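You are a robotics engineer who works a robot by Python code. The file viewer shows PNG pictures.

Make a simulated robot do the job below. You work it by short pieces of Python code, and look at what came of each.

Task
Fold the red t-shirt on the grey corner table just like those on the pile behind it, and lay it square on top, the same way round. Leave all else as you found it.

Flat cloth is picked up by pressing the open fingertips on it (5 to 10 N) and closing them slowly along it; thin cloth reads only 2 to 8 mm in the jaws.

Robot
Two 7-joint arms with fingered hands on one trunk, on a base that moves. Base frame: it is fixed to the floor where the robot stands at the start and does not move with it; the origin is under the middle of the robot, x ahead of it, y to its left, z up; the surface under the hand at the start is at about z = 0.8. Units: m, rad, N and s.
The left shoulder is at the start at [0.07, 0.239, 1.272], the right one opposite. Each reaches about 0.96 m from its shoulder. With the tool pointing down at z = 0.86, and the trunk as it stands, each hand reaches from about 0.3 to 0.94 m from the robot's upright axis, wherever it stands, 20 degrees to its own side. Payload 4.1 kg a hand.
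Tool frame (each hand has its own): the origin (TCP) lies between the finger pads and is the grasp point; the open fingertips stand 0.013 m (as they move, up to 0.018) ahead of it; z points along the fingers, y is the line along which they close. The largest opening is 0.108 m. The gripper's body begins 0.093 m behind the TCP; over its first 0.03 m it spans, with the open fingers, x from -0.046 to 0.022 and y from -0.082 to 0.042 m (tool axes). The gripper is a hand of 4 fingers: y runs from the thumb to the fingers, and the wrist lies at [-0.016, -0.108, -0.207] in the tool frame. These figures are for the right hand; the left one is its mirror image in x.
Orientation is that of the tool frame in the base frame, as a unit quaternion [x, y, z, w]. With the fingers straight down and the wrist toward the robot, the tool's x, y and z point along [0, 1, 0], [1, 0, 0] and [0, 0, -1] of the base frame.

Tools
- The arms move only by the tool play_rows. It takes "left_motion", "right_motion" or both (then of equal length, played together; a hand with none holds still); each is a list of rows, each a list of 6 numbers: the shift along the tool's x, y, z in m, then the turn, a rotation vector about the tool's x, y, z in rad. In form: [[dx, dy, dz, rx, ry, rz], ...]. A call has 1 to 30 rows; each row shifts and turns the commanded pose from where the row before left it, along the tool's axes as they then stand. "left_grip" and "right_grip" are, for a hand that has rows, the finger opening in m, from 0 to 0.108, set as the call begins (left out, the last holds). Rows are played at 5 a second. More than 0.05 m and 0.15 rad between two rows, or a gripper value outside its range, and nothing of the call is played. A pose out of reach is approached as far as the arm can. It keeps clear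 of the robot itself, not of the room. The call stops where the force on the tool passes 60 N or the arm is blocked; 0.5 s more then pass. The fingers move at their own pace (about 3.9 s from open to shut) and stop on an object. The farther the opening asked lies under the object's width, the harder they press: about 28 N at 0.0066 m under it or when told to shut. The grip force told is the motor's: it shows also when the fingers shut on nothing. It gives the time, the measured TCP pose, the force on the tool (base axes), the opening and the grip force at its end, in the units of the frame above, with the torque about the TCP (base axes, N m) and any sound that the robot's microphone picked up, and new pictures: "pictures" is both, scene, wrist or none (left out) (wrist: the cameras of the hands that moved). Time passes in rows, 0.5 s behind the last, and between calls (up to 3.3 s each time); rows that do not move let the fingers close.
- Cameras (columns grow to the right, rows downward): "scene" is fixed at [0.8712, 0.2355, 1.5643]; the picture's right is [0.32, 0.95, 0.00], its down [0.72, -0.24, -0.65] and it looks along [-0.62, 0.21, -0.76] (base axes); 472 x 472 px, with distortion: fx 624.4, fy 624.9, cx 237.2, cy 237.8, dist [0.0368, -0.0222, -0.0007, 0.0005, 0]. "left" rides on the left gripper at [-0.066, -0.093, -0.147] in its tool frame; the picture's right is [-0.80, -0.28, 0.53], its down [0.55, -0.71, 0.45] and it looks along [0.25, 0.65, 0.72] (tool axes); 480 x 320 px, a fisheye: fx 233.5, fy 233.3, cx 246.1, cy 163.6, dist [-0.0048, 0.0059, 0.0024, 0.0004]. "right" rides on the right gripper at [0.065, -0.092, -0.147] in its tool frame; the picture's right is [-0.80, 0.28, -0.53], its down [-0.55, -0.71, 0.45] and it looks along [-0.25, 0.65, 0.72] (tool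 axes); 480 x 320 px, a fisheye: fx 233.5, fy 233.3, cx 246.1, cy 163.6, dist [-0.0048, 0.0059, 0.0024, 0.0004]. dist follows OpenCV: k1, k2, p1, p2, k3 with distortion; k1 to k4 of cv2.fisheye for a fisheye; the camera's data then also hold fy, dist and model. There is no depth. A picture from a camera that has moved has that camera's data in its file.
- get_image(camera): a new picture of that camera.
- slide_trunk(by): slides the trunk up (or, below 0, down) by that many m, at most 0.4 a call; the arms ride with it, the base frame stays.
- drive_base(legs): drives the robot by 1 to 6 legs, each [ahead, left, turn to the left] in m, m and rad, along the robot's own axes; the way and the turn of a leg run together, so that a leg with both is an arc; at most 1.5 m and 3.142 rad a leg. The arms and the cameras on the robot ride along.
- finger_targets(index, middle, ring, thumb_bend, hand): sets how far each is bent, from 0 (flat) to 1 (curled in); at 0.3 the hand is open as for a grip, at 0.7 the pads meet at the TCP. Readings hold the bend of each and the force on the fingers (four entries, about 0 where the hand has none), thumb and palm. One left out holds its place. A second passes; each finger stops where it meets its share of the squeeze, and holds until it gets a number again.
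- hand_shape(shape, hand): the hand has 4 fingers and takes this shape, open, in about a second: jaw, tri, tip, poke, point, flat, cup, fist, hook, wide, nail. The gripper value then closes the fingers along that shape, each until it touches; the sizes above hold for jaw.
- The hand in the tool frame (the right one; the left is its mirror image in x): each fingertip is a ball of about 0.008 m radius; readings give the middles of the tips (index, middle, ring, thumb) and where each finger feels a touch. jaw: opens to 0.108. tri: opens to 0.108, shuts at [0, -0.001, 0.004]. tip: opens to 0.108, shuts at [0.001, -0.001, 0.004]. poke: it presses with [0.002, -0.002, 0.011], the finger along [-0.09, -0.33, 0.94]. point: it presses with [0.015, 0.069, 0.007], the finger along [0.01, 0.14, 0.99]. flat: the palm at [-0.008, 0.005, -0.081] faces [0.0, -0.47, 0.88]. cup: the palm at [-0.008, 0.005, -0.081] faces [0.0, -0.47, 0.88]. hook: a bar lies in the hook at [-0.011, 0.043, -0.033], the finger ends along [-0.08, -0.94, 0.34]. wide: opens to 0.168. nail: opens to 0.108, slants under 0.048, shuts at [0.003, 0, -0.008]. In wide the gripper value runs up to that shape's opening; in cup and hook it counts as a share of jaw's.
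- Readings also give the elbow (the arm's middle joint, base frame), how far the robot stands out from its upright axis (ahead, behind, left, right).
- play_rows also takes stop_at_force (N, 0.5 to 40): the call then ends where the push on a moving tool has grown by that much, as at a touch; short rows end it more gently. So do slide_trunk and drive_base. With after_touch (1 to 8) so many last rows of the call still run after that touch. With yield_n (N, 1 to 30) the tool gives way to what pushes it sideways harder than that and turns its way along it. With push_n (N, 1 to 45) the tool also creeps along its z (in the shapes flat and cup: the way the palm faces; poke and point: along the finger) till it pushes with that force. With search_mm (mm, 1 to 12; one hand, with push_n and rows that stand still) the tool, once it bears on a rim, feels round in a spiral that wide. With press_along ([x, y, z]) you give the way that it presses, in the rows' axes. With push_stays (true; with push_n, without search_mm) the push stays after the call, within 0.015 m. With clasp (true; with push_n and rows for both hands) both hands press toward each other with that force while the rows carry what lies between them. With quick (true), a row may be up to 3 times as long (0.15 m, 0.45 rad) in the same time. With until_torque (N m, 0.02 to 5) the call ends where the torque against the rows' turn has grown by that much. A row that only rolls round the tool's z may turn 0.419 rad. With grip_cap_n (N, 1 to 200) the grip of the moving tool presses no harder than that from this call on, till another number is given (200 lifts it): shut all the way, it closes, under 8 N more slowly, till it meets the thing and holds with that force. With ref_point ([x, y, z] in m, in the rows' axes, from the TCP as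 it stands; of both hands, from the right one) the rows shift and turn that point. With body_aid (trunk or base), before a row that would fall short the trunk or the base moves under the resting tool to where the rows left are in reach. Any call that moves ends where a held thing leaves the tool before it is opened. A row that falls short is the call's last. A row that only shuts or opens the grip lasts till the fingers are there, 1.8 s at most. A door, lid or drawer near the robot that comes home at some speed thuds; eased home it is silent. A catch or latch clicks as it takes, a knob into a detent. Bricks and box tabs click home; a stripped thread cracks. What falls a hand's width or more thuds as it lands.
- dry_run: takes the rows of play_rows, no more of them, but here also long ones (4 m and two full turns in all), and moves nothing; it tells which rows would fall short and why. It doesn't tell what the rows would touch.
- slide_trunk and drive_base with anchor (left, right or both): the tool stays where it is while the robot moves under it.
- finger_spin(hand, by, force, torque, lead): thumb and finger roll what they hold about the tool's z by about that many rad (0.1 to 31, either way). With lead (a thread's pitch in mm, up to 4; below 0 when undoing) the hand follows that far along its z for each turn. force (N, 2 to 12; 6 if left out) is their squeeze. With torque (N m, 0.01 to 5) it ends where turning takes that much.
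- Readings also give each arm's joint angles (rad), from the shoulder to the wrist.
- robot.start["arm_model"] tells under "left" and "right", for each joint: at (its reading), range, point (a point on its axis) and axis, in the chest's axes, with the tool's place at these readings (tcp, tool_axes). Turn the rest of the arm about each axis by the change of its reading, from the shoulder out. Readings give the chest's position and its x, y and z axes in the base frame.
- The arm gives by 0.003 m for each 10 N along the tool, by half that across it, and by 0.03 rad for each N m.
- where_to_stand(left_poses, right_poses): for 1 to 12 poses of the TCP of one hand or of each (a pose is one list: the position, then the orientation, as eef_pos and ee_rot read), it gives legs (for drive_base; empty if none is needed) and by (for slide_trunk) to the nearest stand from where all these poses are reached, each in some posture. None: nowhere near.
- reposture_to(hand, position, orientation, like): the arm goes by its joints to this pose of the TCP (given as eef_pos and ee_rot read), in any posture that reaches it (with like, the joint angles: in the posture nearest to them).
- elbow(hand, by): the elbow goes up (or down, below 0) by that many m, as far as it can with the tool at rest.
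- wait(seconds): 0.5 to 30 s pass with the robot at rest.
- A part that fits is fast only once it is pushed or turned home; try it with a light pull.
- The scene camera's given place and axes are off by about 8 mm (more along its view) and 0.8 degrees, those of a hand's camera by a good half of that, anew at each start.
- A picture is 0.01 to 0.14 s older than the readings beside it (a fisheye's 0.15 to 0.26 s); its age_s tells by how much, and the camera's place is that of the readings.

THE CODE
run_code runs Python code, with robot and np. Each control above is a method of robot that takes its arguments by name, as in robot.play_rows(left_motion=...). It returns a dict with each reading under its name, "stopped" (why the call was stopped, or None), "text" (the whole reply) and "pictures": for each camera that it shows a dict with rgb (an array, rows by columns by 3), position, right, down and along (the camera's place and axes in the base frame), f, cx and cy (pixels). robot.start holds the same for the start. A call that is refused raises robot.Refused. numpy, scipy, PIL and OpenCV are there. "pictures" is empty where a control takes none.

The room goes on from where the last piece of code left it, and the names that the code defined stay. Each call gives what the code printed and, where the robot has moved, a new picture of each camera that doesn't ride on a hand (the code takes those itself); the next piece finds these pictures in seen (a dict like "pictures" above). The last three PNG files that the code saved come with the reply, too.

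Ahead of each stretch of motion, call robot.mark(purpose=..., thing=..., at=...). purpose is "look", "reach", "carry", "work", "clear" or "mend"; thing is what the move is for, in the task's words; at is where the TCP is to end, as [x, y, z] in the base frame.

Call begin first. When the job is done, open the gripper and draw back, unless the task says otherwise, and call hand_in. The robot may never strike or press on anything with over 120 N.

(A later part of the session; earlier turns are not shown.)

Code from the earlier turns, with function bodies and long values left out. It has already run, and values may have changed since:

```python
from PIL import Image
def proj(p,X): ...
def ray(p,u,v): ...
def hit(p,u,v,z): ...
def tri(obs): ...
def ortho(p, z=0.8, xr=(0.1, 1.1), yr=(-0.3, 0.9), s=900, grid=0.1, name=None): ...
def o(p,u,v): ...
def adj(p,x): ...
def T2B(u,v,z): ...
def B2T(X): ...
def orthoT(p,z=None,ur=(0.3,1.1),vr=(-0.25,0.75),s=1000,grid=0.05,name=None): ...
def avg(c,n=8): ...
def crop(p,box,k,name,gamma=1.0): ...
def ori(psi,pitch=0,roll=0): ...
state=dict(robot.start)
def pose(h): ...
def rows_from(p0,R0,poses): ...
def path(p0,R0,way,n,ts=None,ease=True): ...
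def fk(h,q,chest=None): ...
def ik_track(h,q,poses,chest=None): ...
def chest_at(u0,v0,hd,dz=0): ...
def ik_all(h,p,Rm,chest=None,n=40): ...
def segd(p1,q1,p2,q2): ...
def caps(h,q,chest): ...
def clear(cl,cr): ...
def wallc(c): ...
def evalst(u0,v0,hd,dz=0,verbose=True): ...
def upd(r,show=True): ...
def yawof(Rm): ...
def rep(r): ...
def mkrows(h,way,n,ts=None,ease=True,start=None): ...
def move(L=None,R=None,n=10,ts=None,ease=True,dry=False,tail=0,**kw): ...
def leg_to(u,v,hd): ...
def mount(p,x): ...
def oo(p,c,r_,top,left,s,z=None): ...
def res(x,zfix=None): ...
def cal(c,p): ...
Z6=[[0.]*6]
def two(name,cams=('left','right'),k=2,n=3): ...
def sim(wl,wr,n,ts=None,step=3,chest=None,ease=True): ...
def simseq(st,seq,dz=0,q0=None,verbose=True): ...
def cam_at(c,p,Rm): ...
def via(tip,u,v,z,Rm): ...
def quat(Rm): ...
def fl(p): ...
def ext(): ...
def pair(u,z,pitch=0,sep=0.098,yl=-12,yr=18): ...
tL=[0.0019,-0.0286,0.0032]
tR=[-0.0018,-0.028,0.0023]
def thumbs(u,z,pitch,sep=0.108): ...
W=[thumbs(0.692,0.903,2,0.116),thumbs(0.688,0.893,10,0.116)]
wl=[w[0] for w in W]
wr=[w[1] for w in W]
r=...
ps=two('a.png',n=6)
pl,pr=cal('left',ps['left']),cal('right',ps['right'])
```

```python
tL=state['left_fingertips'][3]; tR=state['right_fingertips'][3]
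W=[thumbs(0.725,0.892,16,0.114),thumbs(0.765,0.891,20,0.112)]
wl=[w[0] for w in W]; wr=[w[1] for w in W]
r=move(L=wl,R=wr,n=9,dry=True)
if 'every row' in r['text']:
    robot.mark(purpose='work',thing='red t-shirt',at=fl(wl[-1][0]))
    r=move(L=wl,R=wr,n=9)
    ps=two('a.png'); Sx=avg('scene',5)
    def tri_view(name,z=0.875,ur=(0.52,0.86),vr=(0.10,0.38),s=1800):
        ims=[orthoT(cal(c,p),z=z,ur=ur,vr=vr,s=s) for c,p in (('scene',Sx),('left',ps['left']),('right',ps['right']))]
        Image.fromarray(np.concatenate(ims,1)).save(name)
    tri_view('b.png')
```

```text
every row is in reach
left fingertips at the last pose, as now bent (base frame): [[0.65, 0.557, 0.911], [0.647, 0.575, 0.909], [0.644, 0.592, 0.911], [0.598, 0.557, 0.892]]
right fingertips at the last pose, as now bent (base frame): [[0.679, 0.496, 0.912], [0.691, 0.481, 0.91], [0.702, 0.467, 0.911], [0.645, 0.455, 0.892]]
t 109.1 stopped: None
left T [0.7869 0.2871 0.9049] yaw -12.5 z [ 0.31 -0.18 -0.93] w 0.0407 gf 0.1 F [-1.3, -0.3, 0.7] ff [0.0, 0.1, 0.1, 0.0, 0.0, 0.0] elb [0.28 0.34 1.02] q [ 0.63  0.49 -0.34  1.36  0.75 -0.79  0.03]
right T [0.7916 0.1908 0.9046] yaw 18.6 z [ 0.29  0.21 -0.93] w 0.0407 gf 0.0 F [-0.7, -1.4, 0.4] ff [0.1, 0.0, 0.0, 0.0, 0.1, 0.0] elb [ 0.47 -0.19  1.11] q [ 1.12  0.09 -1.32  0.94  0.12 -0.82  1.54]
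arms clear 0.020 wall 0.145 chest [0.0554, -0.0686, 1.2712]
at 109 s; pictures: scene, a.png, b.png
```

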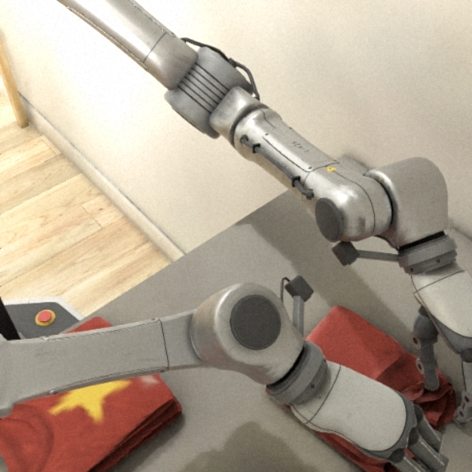

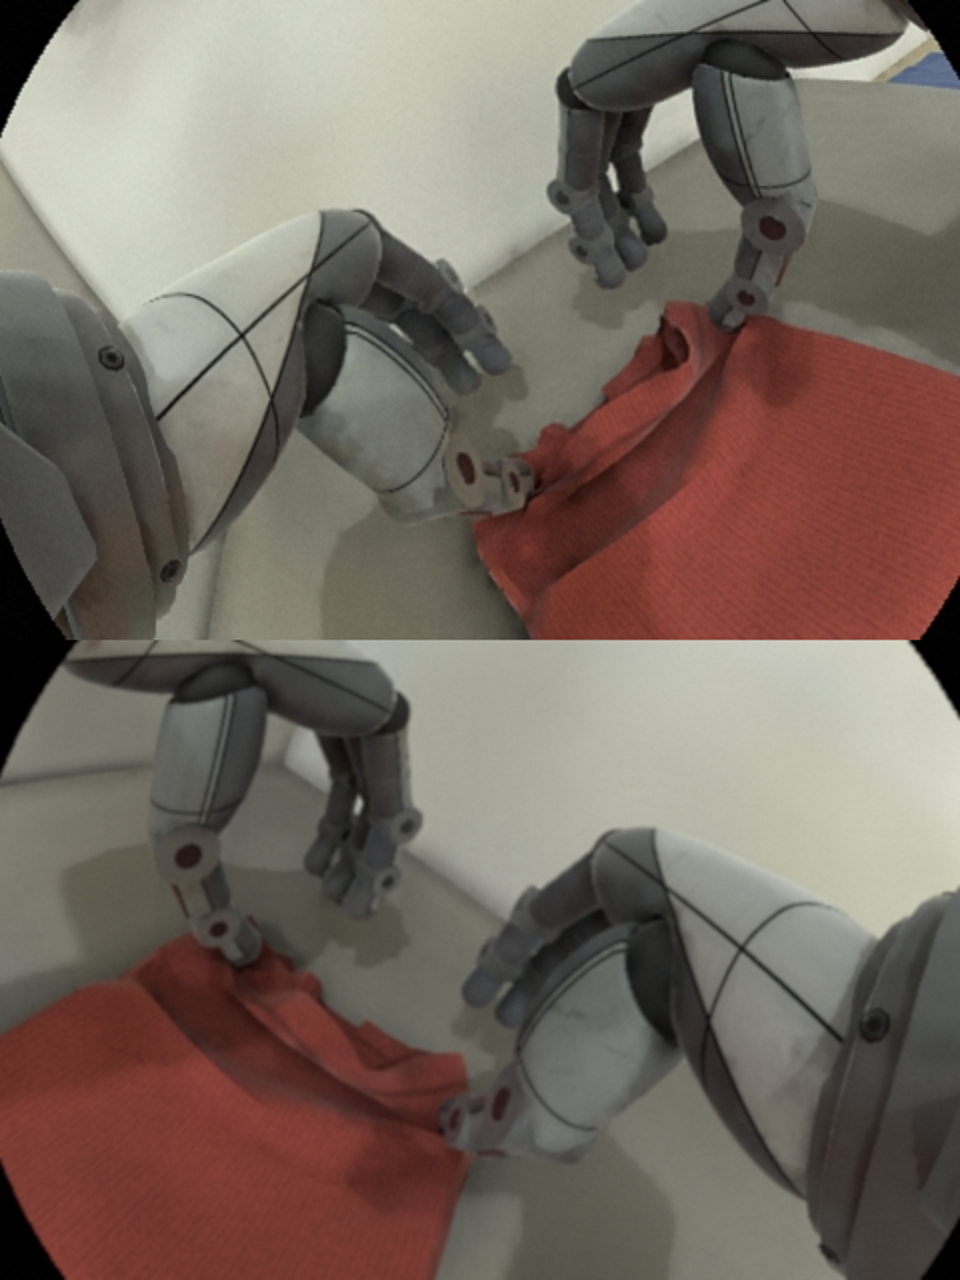

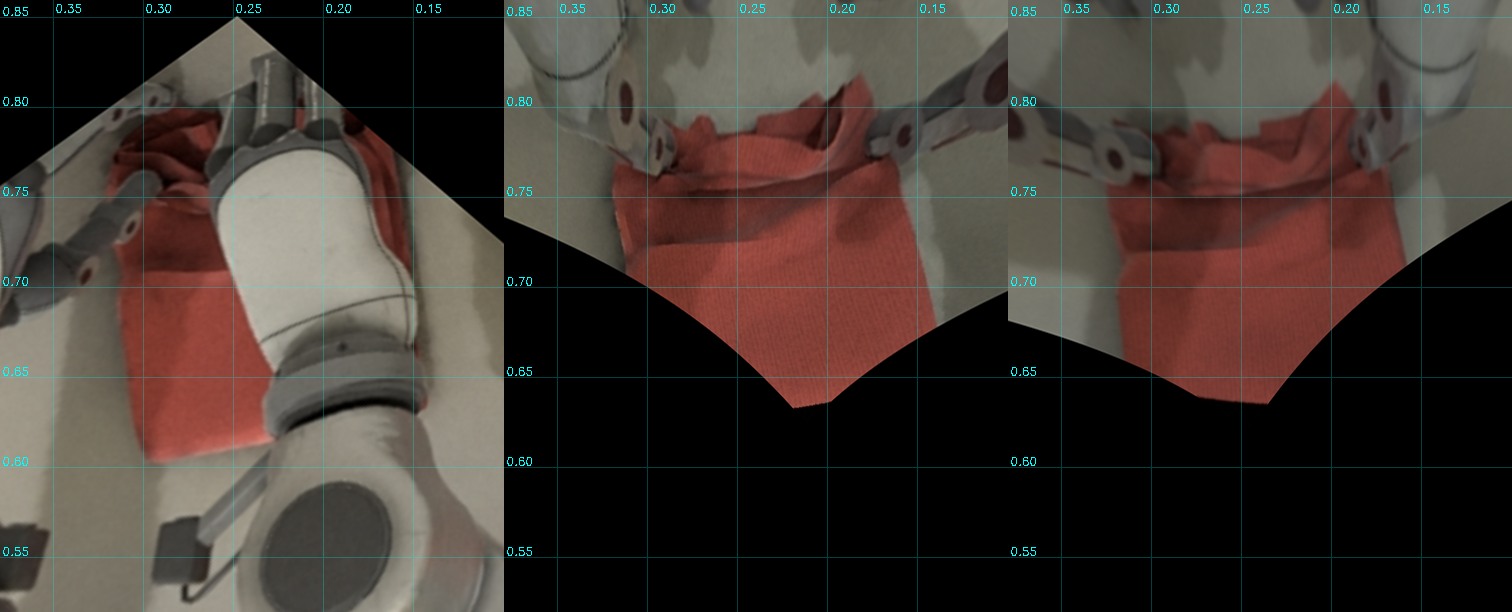

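```python
ps=two('a.png',n=6); Sx=avg('scene',8)
crop(ps['left'],(210,120,420,320),5,'a.png',0.8)
crop(ps['right'],(40,110,260,300),5,'b.png',0.8)
crop(Sx,(260,290,472,472),5,'c.png',0.8)
```

```text
at 109 s; pictures: a.png, b.png, c.png
```

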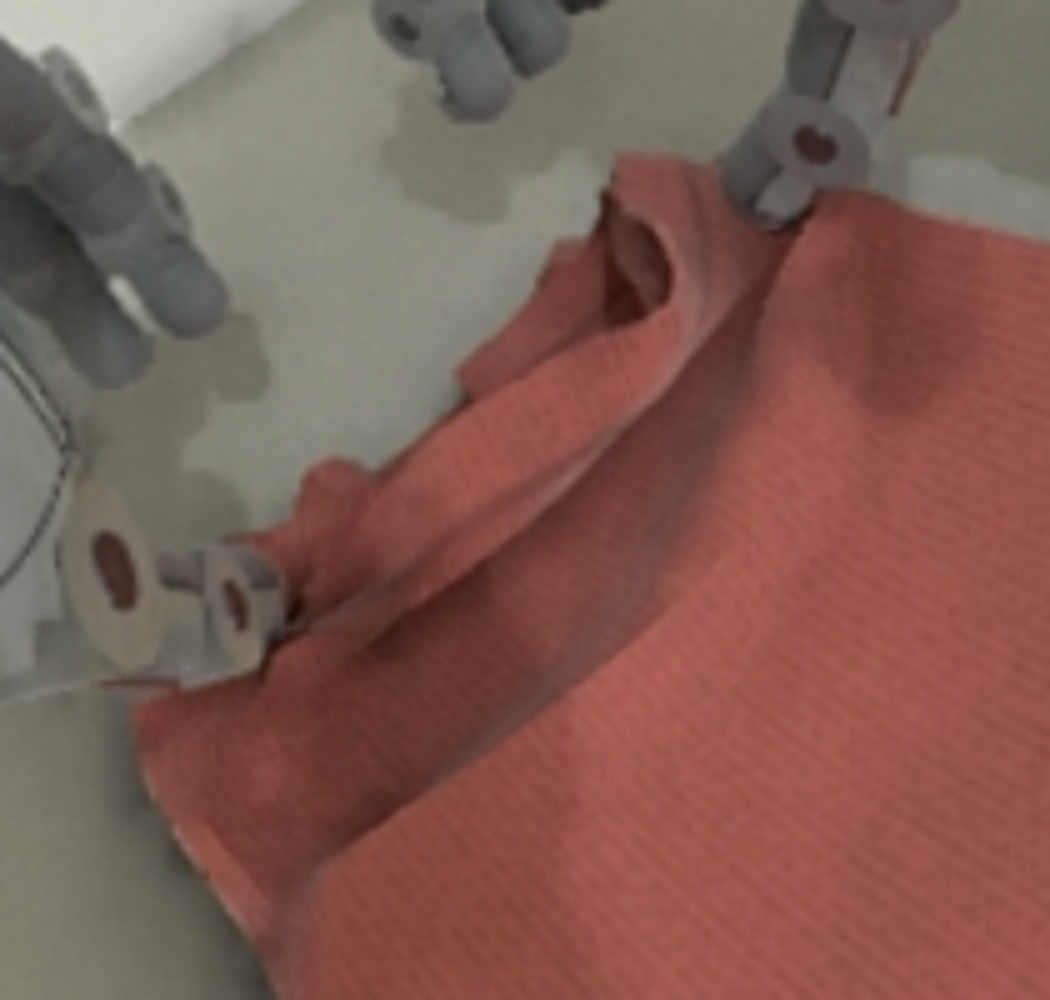

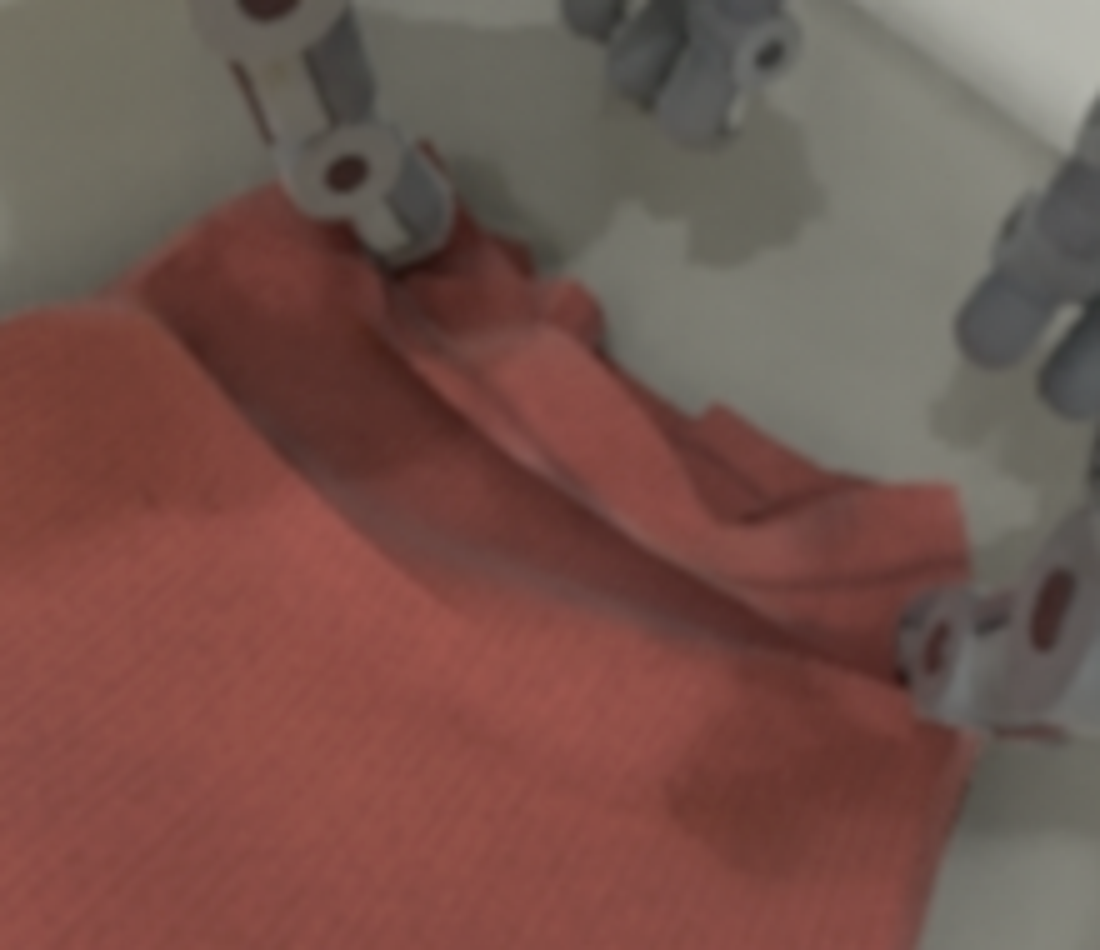

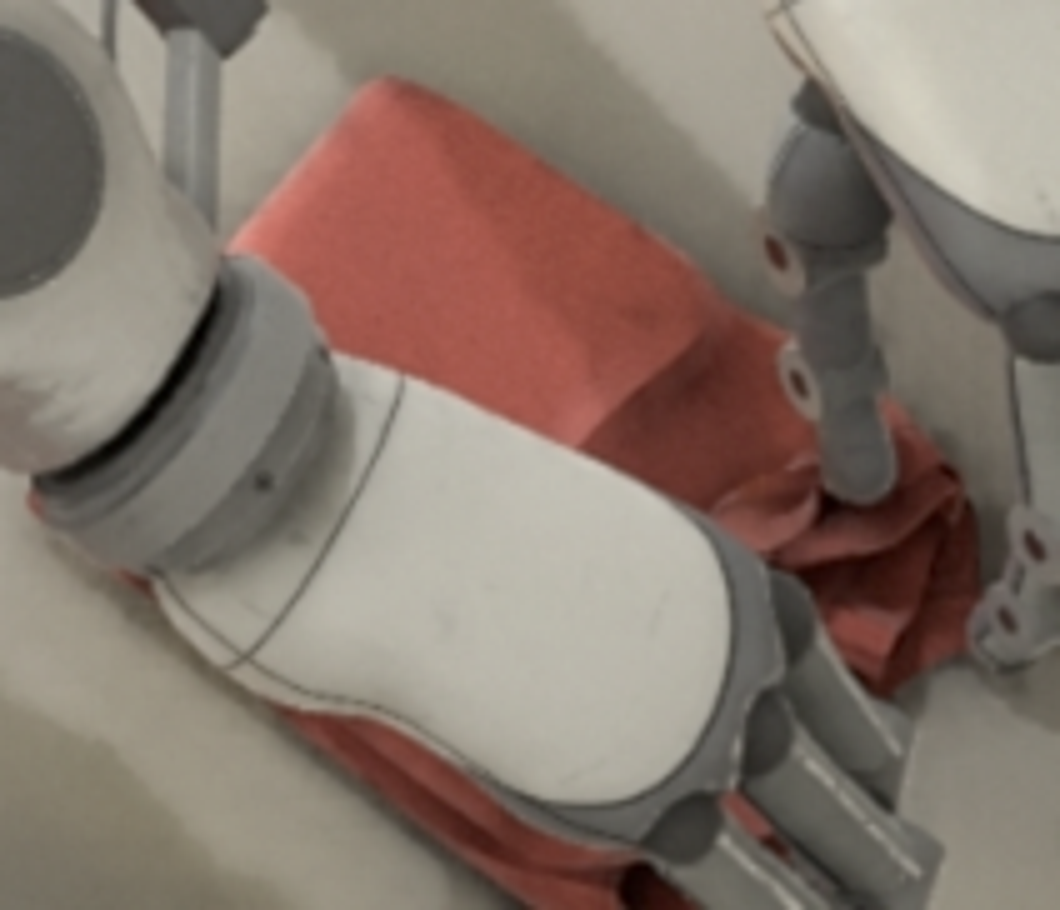

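```python
pL,RL=pose('left'); pR_,RR_=pose('right')
aL=B2T(pL); aR=B2T(pR_)
wl=[(T2B(aL[0]+0.02,aL[1]+0.002,aL[2]-0.001),RL),(T2B(aL[0]+0.022,aL[1]+0.002,aL[2]+0.03),RL),(T2B(0.73,0.283,0.97),ori(-10,10,-7)),(T2B(0.612,0.277,0.965),ori(-7,0,-7))]
wr=[(T2B(aR[0]-0.001,aR[1]-0.002,aR[2]+0.018),RR_),(T2B(aR[0]-0.003,aR[1]-0.004,aR[2]+0.038),RR_),(T2B(0.735,0.178,0.97),ori(20,10,7)),(T2B(0.627,0.172,0.965),ori(23,0,7))]
ts=[0.24,0.42,0.66,1]
r=move(L=wl,R=wr,n=17,ts=ts,dry=True); sim(wl,wr,17,ts=ts)
if 'every row' in r['text']:
    robot.mark(purpose='reach',thing='red t-shirt',at=fl(T2B(0.612,0.277,0.877)))
    r=move(L=wl,R=wr,n=17,ts=ts); print(ext())
    ps=two('a.png',n=5); Sx=avg('scene',5); tri_view('b.png')
```

```text
every row is in reach
left fingertips at the last pose, as now bent (base frame): [[0.493, 0.484, 0.962], [0.488, 0.502, 0.959], [0.484, 0.519, 0.961], [0.437, 0.48, 0.961]]
right fingertips at the last pose, as now bent (base frame): [[0.531, 0.42, 0.963], [0.544, 0.407, 0.96], [0.557, 0.393, 0.962], [0.499, 0.373, 0.962]]
L [0.294 0.341 1.025] [ 0.7  0.5 -0.3  1.3  0.8 -0.8  0. ] 0.0 R [ 0.47 -0.19  1.11] [ 1.1  0.1 -1.3  0.9  0.1 -0.8  1.5] 0.0 arms 0.021 wall 0.141
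L [0.305 0.337 1.033] [ 0.7  0.5 -0.4  1.2  0.8 -0.8 -0. ] 0.0 R [ 0.48 -0.19  1.11] [ 1.1  0.1 -1.3  1.   0.1 -0.8  1.5] 0.0 arms 0.028 wall 0.14
L [0.31  0.346 1.045] [ 0.7  0.5 -0.3  1.3  0.8 -0.9  0. ] 0.0 R [ 0.49 -0.2   1.13] [ 1.2  0.1 -1.3  1.1  0.2 -0.9  1.5] 0.0 arms 0.029 wall 0.141
L [0.272 0.379 1.037] [ 0.6  0.6 -0.3  1.6  0.8 -1.2  0.2] 0.0 R [ 0.5  -0.23  1.14] [ 1.2  0.2 -1.3  1.3  0.5 -1.1  1.4] 0.0 arms 0.025 wall 0.111
L [0.237 0.397 1.025] [ 0.5  0.6 -0.3  1.8  0.7 -1.3  0.4] 0.0 R [ 0.5  -0.24  1.14] [ 1.2  0.3 -1.2  1.5  0.5 -1.2  1.4] 0.0 arms 0.019 wall 0.093
L [0.211 0.407 1.019] [ 0.5  0.7 -0.3  2.   0.7 -1.4  0.4] 0.0 R [ 0.5  -0.24  1.13] [ 1.2  0.3 -1.2  1.6  0.6 -1.3  1.4] 0.0 arms 0.014 wall 0.083
t 113.0 stopped: None
left T [0.6114 0.2773 0.9642] yaw -7.1 z [-0.01 -0.12 -0.99] w 0.0407 gf 0.1 F [-0.2, -0.9, -1.0] ff [0.0, 0.1, 0.1, 0.0, 0.1, 0.1] elb [0.21 0.4  1.02] q [ 0.45  0.67 -0.3   1.98  0.74 -1.44  0.43]
right T [0.6274 0.1721 0.9657] yaw 22.7 z [-0.05  0.11 -0.99] w 0.0407 gf 0.0 F [-0.6, -0.6, 0.6] ff [0.0, 0.0, 0.1, 0.0, 0.1, 0.1] elb [ 0.5  -0.25  1.14] q [ 1.17  0.26 -1.25  1.62  0.57 -1.34  1.4 ]
arms clear 0.015 wall 0.087 chest [0.0547, -0.0689, 1.2723]
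0.487
at 113 s; pictures: scene, a.png, b.png
```

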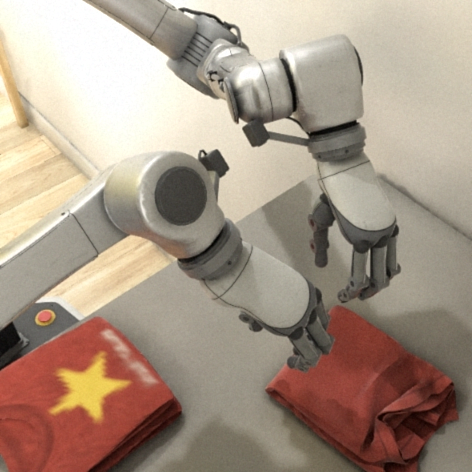

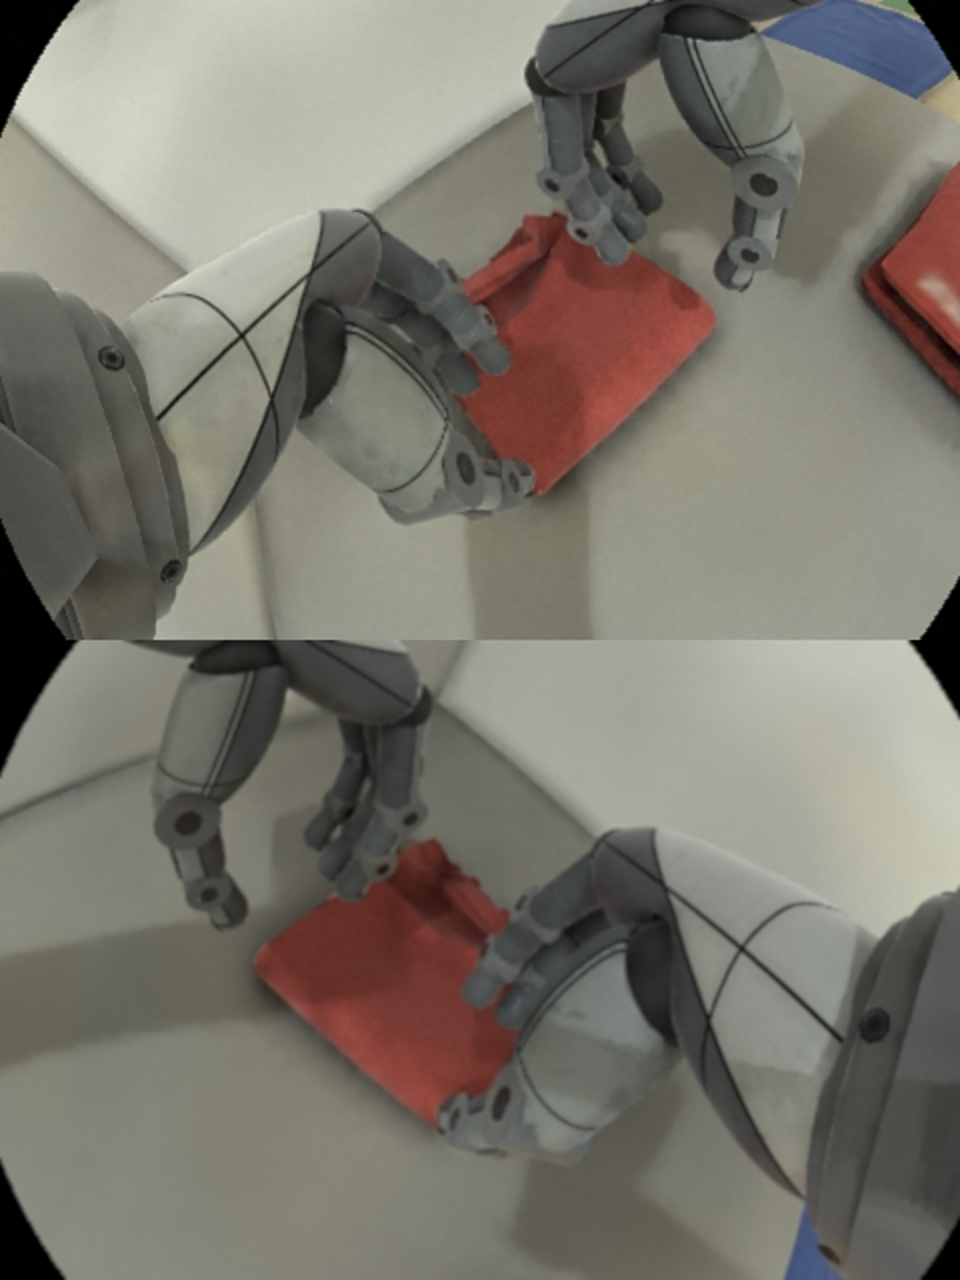

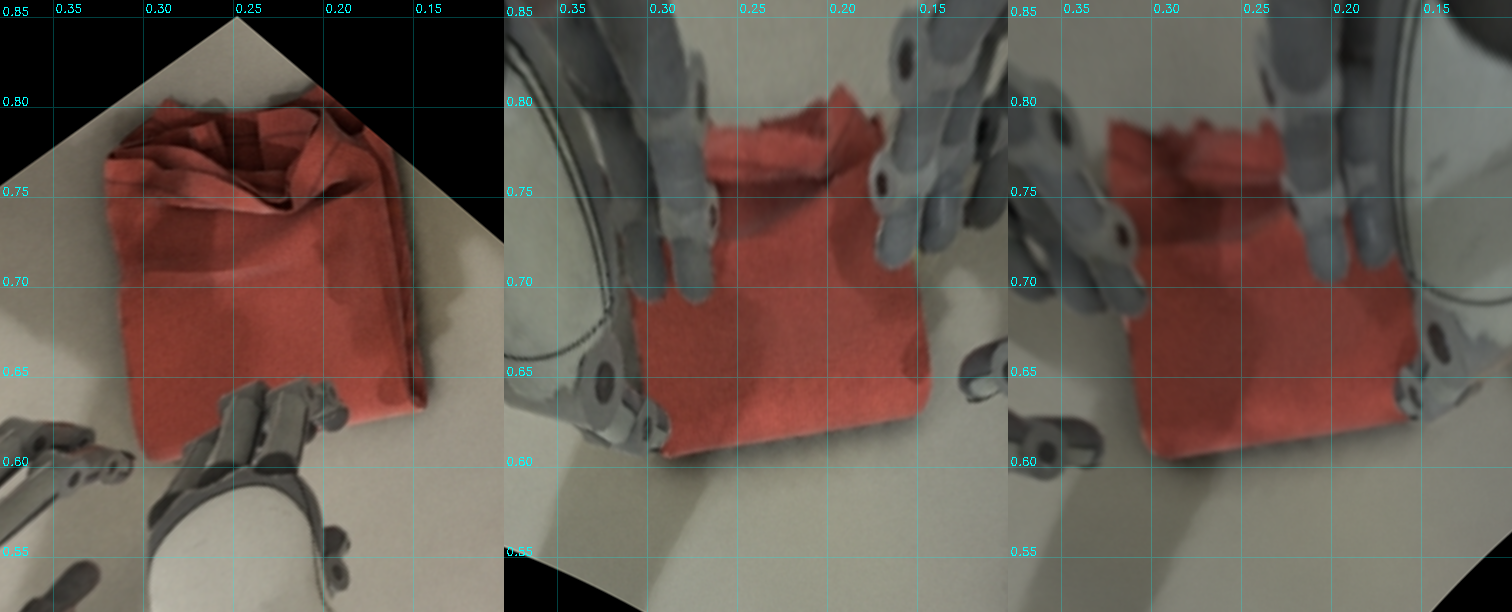

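```python
Sx=avg('scene',12)
crop(Sx,(300,320,472,472),6.5,'a.png',0.75)
crop(ps['left'],(215,85,375,255),6,'b.png',0.8)
crop(ps['right'],(120,85,280,255),6,'c.png',0.8)
```

```text
at 113 s; pictures: a.png, b.png, c.png
```

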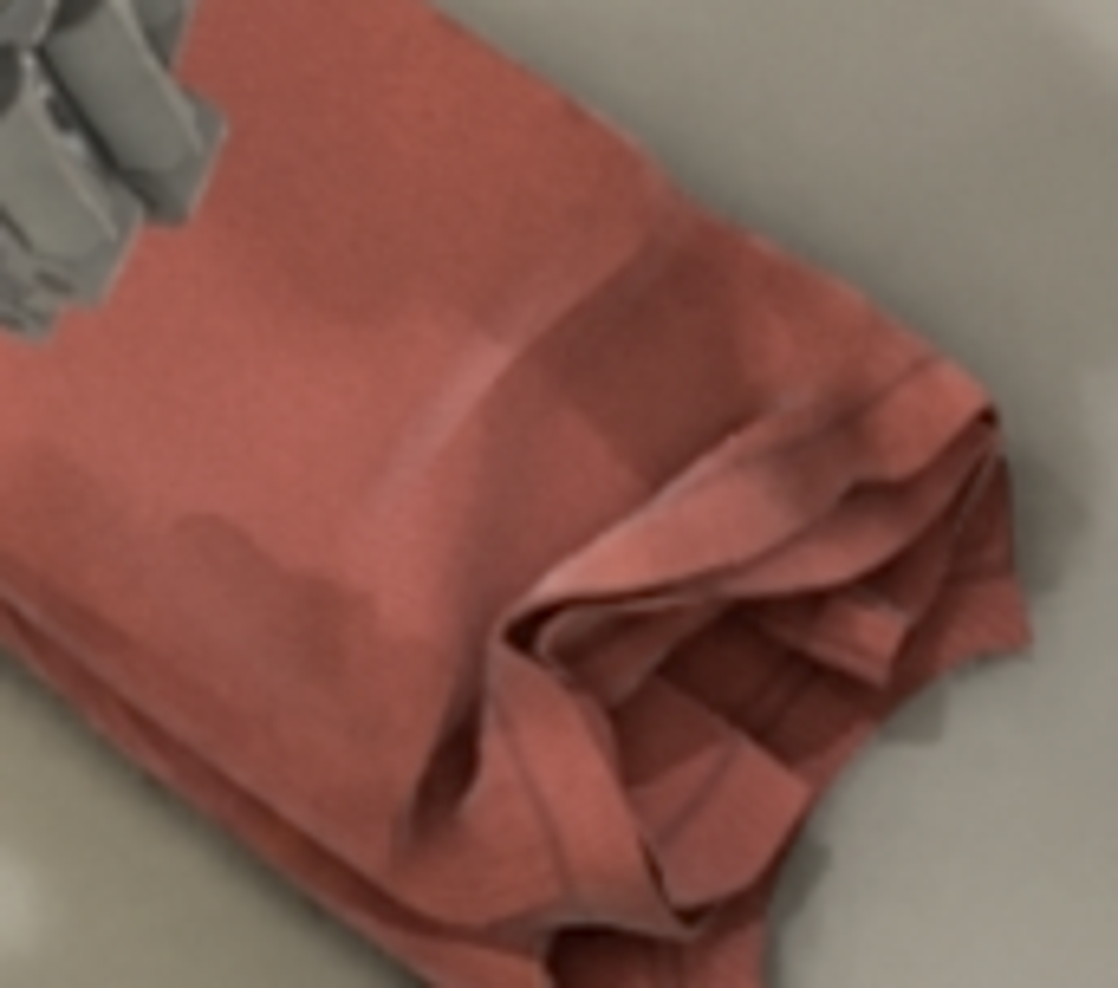

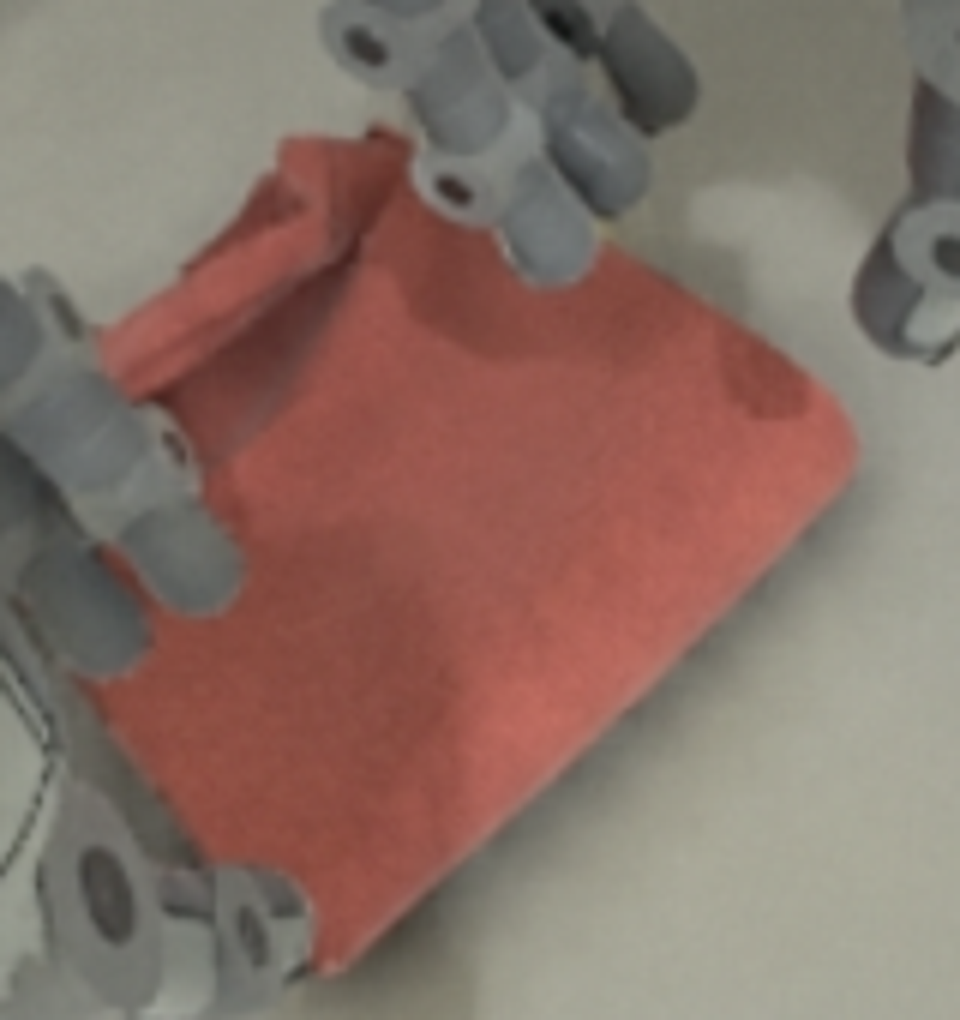

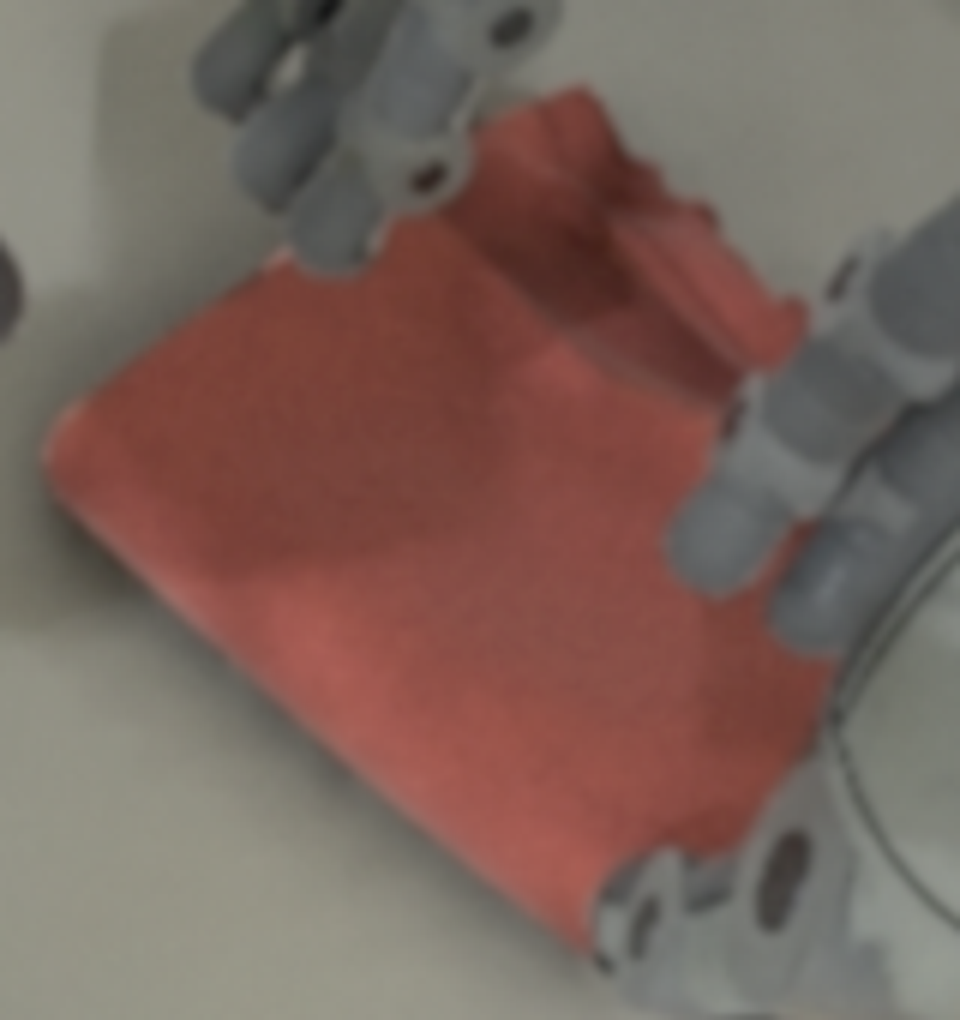

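```python
oL2=ori(-6,0,-7); oR2=ori(24,0,7)
gL=T2B(0.619,0.2733,0.879); gR=T2B(0.635,0.1705,0.879)
tM=state['right_fingertips'][1]
s0=via(tM,0.712,0.220,0.905,ori(35,-3,7))
r=move(L=[(gL,oL2)],R=[s0],n=9,dry=True); sim([(gL,oL2)],[s0],9)
if 'every row' in r['text']:
    robot.mark(purpose='mend',thing='red t-shirt',at=fl(via(tM,0.80,0.218,0.885,ori(35,0,7))[0]))
    r=move(L=[(gL,oL2)],R=[s0],n=9)
    r=upd(robot.play_rows(left_motion=Z6*5,push_n=7,push_stays=True))
    wr=[via(tM,0.732,0.222,0.890,ori(35,-3,7)),via(tM,0.77,0.222,0.887,ori(35,-2,7)),via(tM,0.803,0.219,0.885,ori(35,2,7)),via(tM,0.812,0.215,0.91,ori(35,4,7))]
    r=move(R=wr,n=13,dry=True)
    if 'every row' in r['text']:
        r=move(R=wr,n=13)
        ps=two('a.png',n=5); Sx=avg('scene',5); tri_view('b.png')
```

```text
every row is in reach
left fingertips at the last pose, as now bent (base frame): [[0.501, 0.483, 0.876], [0.496, 0.502, 0.874], [0.492, 0.519, 0.876], [0.445, 0.479, 0.876]]
right fingertips at the last pose, as now bent (base frame): [[0.562, 0.48, 0.907], [0.578, 0.47, 0.905], [0.594, 0.46, 0.907], [0.541, 0.427, 0.91]]
L [0.203 0.397 1.007] [ 0.4  0.6 -0.3  1.9  0.7 -1.4  0.4] 0.0 R [ 0.5  -0.23  1.14] [ 1.2  0.2 -1.3  1.5  0.6 -1.2  1.3] 0.0 arms 0.012 wall 0.093
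L [0.196 0.387 0.995] [ 0.4  0.6 -0.3  1.9  0.7 -1.3  0.4] 0.0 R [ 0.49 -0.21  1.14] [ 1.2  0.2 -1.3  1.3  0.7 -1.1  1.1] 0.0 arms 0.021 wall 0.103
L [0.192 0.379 0.987] [ 0.4  0.6 -0.4  1.8  0.6 -1.3  0.4] 0.0 R [ 0.49 -0.19  1.15] [ 1.2  0.1 -1.3  1.2  0.8 -1.   1. ] 0.0 arms 0.033 wall 0.111
t 115.2 stopped: None
left T [0.619  0.2731 0.8806] yaw -6.2 z [-0.01 -0.12 -0.99] w 0.0407 gf 0.0 F [-2.3, -3.6, 2.9] ff [0.0, 0.0, 0.1, 0.0, 0.0, 0.0] elb [0.19 0.38 0.99] q [ 0.39  0.6  -0.37  1.85  0.63 -1.27  0.37]
right T [0.6836 0.2126 0.9121] yaw 34.5 z [-0.11  0.07 -0.99] w 0.0407 gf 0.0 F [-1.0, -1.3, 0.0] ff [0.0, 0.1, 0.0, 0.0, 0.0, 0.1] elb [ 0.49 -0.19  1.14] q [ 1.22  0.13 -1.28  1.18  0.78 -1.    1.  ]
arms clear 0.032 wall 0.109 chest [0.0542, -0.0693, 1.2724]
t 116.4 stopped: None
left T [0.6189 0.2727 0.8798] yaw -6.1 z [-0.01 -0.12 -0.99] w 0.0396 gf 0.1 F [-4.4, -2.9, 7.4] ff [0.0, 0.0, 0.0, 0.0, 0.0, 0.0] elb [0.19 0.38 0.99] q [ 0.38  0.6  -0.37  1.85  0.62 -1.27  0.37]
right T [0.6834 0.2124 0.912 ] yaw 34.5 z [-0.11  0.07 -0.99] w 0.0407 gf 0.0 F [-1.0, -1.4, -0.1] ff [0.1, 0.0, 0.1, 0.0, 0.0, 0.0] elb [ 0.49 -0.19  1.14] q [ 1.22  0.13 -1.28  1.18  0.78 -1.    1.  ]
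arms clear 0.033 wall 0.110 chest [0.0537, -0.0696, 1.2724]
every row is in reach
right fingertips at the last pose, as now bent (base frame): [[0.657, 0.514, 0.912], [0.673, 0.503, 0.91], [0.689, 0.493, 0.911], [0.636, 0.461, 0.908]]
t 120.2 stopped: None
left T [0.619  0.2726 0.8797] yaw -6.1 z [-0.01 -0.12 -0.99] w 0.0396 gf 0.2 F [-3.9, -3.3, 7.6] ff [0.1, 0.0, 0.1, 0.0, 0.1, 0.0] elb [0.19 0.38 0.99] q [ 0.38  0.6  -0.37  1.85  0.62 -1.27  0.37]
right T [0.7838 0.2072 0.913 ] yaw 35.8 z [-0.02  0.14 -0.99] w 0.0407 gf 0.0 F [-0.1, -0.7, 0.4] ff [0.0, 0.0, 0.1, 0.0, 0.0, 0.0] elb [ 0.48 -0.15  1.17] q [ 1.32  0.05 -1.34  0.75  1.   -0.68  0.75]
arms clear 0.090 wall 0.110 chest [0.0538, -0.0694, 1.271]
at 120 s; pictures: scene, a.png, b.png
```

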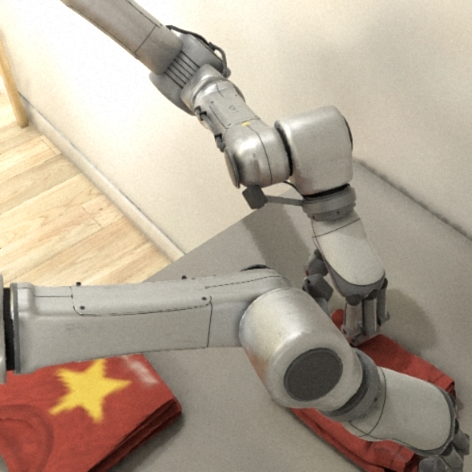

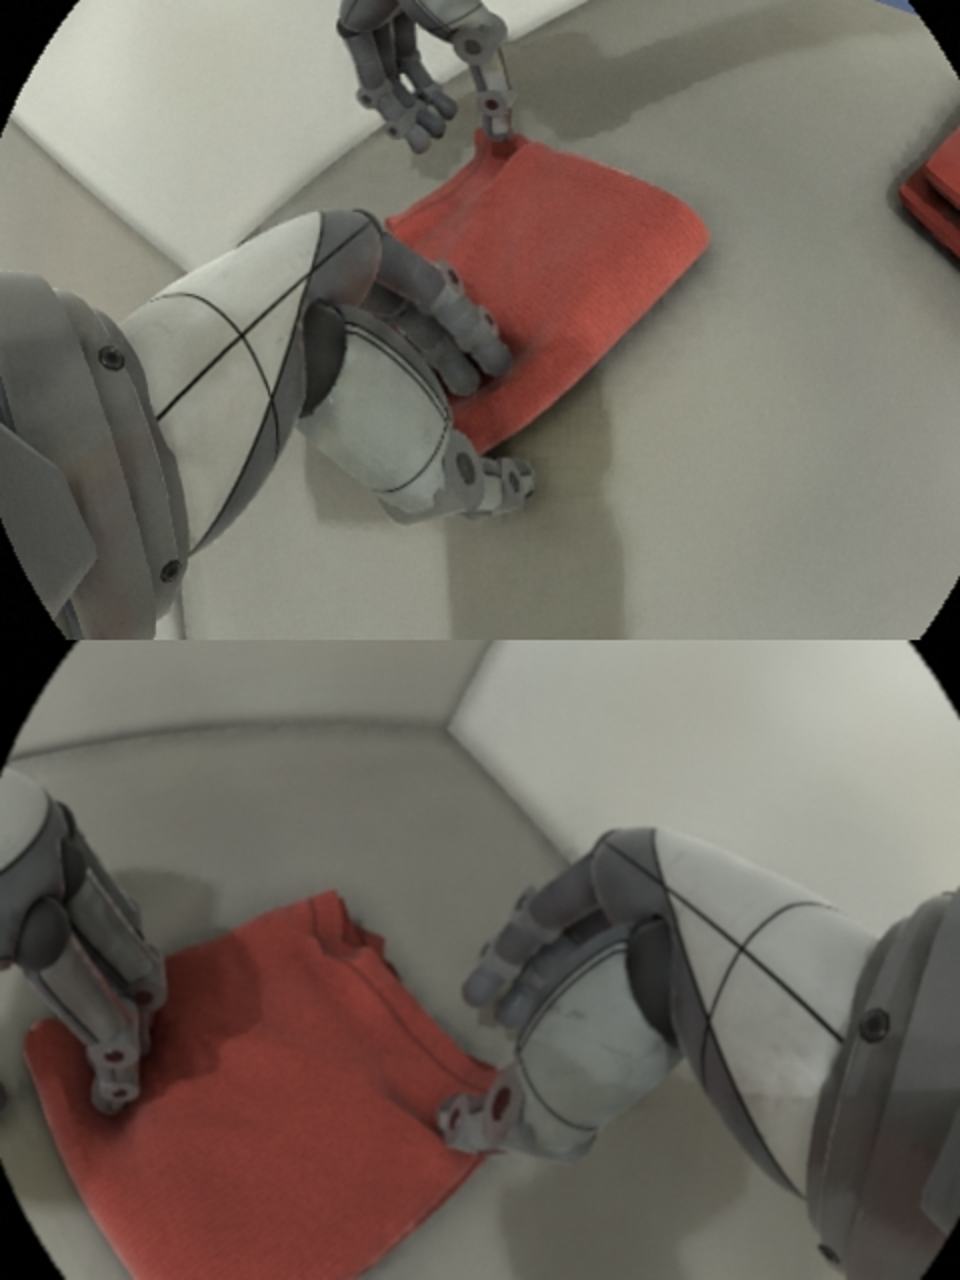

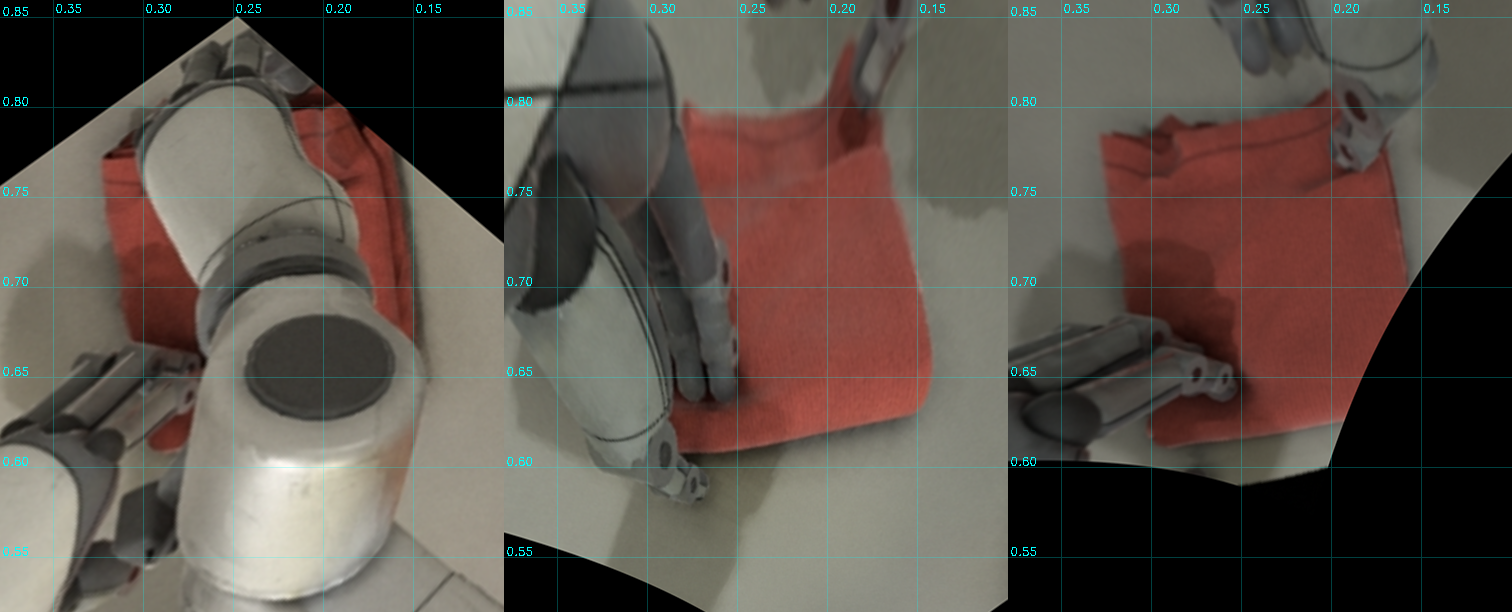

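```python
tML=state['left_fingertips'][1]; tMR=state['right_fingertips'][1]
pL,RL=pose('left'); mL=B2T(pL+RL@np.array(tML)); print(mL)
oL3=ori(-6,7,-7); oR3=ori(24,7,7)
wl=[via(tML,mL[0],mL[1],mL[2]-0.001,RL),via(tML,mL[0],mL[1],mL[2]-0.001,ori(-6,3,-7)),via(tML,mL[0],mL[1],mL[2]-0.001,oL3)]
wr=[(T2B(0.72,0.188,0.94),ori(31,5,7)),(T2B(0.644,0.172,0.925),ori(25,7,7)),via(tMR,0.667,0.174,0.8765,oR3)]
ts=[0.35,0.72,1]
print(np.round(B2T(wr[-1][0]),3),np.round(B2T(wr[-1][0]+oR3@np.array(state['right_fingertips'][3])),3))
r=move(L=wl,R=wr,n=13,ts=ts,dry=True); sim(wl,wr,13,ts=ts)
if 'every row' in r['text']:
    robot.mark(purpose='reach',thing='red t-shirt',at=fl(wr[-1][0]))
    r=move(L=wl,R=wr,n=13,ts=ts)
    r=upd(robot.play_rows(left_motion=Z6*4,right_motion=Z6*4,push_n=7))
    for h in ('left','right'):
        p,Rm=pose(h); print(h,[np.round(B2T(p+Rm@np.array(t)),3) for t in state[h+'_fingertips']])
    ps=two('a.png',n=4)
```

```text
[0.64812961 0.27933718 0.87485716]
[0.638 0.171 0.879] [0.613 0.159 0.871]
every row is in reach
left fingertips at the last pose, as now bent (base frame): [[0.501, 0.483, 0.871], [0.497, 0.501, 0.87], [0.492, 0.519, 0.871], [0.445, 0.478, 0.865]]
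right fingertips at the last pose, as now bent (base frame): [[0.541, 0.424, 0.878], [0.554, 0.411, 0.876], [0.567, 0.398, 0.878], [0.51, 0.377, 0.871]]
L [0.191 0.38  0.987] [ 0.4  0.6 -0.4  1.8  0.6 -1.3  0.4] 0.0 R [ 0.49 -0.16  1.17] [ 1.3  0.1 -1.3  0.8  1.  -0.7  0.8] 0.0 arms 0.091 wall 0.11
L [0.191 0.38  0.987] [ 0.4  0.6 -0.4  1.8  0.6 -1.3  0.4] 0.0 R [ 0.5  -0.21  1.16] [ 1.3  0.2 -1.3  1.2  0.7 -0.9  1.1] 0.0 arms 0.078 wall 0.11
L [0.186 0.379 0.983] [ 0.4  0.6 -0.4  1.8  0.6 -1.2  0.4] 0.0 R [ 0.5  -0.25  1.14] [ 1.2  0.3 -1.3  1.5  0.5 -1.1  1.3] 0.0 arms 0.042 wall 0.111
L [0.176 0.377 0.978] [ 0.3  0.6 -0.4  1.9  0.6 -1.2  0.4] 0.0 R [ 0.49 -0.26  1.11] [ 1.1  0.3 -1.4  1.5  0.4 -1.1  1.5] 0.0 arms 0.027 wall 0.113
L [0.166 0.375 0.973] [ 0.3  0.6 -0.3  1.9  0.6 -1.1  0.3] 0.0 R [ 0.48 -0.25  1.09] [ 1.1  0.2 -1.4  1.5  0.3 -1.1  1.5] 0.0 arms 0.02 wall 0.115
t 123.5 stopped: None
left T [0.6184 0.2723 0.8762] yaw -6.4 z [ 0.11 -0.13 -0.99] w 0.0414 gf 0.0 F [-4.6, -1.8, 9.1] ff [0.0, 0.0, 0.0, 0.0, 3.1, 0.0] elb [0.16 0.37 0.97] q [ 0.31  0.58 -0.35  1.88  0.55 -1.14  0.36]
right T [0.6366 0.1708 0.8788] yaw 24.9 z [ 0.07  0.16 -0.98] w 0.0409 gf 0.0 F [-0.2, -0.5, 4.3] ff [0.0, 0.0, 0.0, 0.0, 0.0, 0.1] elb [ 0.48 -0.26  1.09] q [ 1.05  0.25 -1.4   1.5   0.3  -1.11  1.5 ]
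arms clear 0.019 wall 0.117 chest [0.0528, -0.0709, 1.2714]
t 124.8 stopped: None
left T [0.6181 0.2728 0.877 ] yaw -6.4 z [ 0.11 -0.13 -0.99] w 0.0385 gf 0.2 F [-3.3, -2.4, 7.4] ff [0.1, 0.1, 0.0, 0.0, 1.2, 0.0] elb [0.16 0.37 0.97] q [ 0.31  0.58 -0.35  1.88  0.55 -1.14  0.36]
right T [0.6369 0.171  0.878 ] yaw 24.9 z [ 0.07  0.16 -0.98] w 0.0405 gf 0.1 F [-0.5, -0.4, 5.8] ff [0.0, 0.0, 0.0, 0.0, 0.0, 0.0] elb [ 0.48 -0.26  1.09] q [ 1.05  0.25 -1.41  1.5   0.29 -1.11  1.5 ]
arms clear 0.020 wall 0.116 chest [0.0529, -0.0706, 1.2713]
left [array([0.645, 0.261, 0.876]), array([0.647, 0.279, 0.875]), array([0.649, 0.297, 0.877]), array([0.59 , 0.277, 0.871])]
right [array([0.657, 0.191, 0.879]), array([0.666, 0.174, 0.876]), array([0.673, 0.158, 0.878]), array([0.612, 0.159, 0.871])]
at 125 s; pictures: scene, a.png
```

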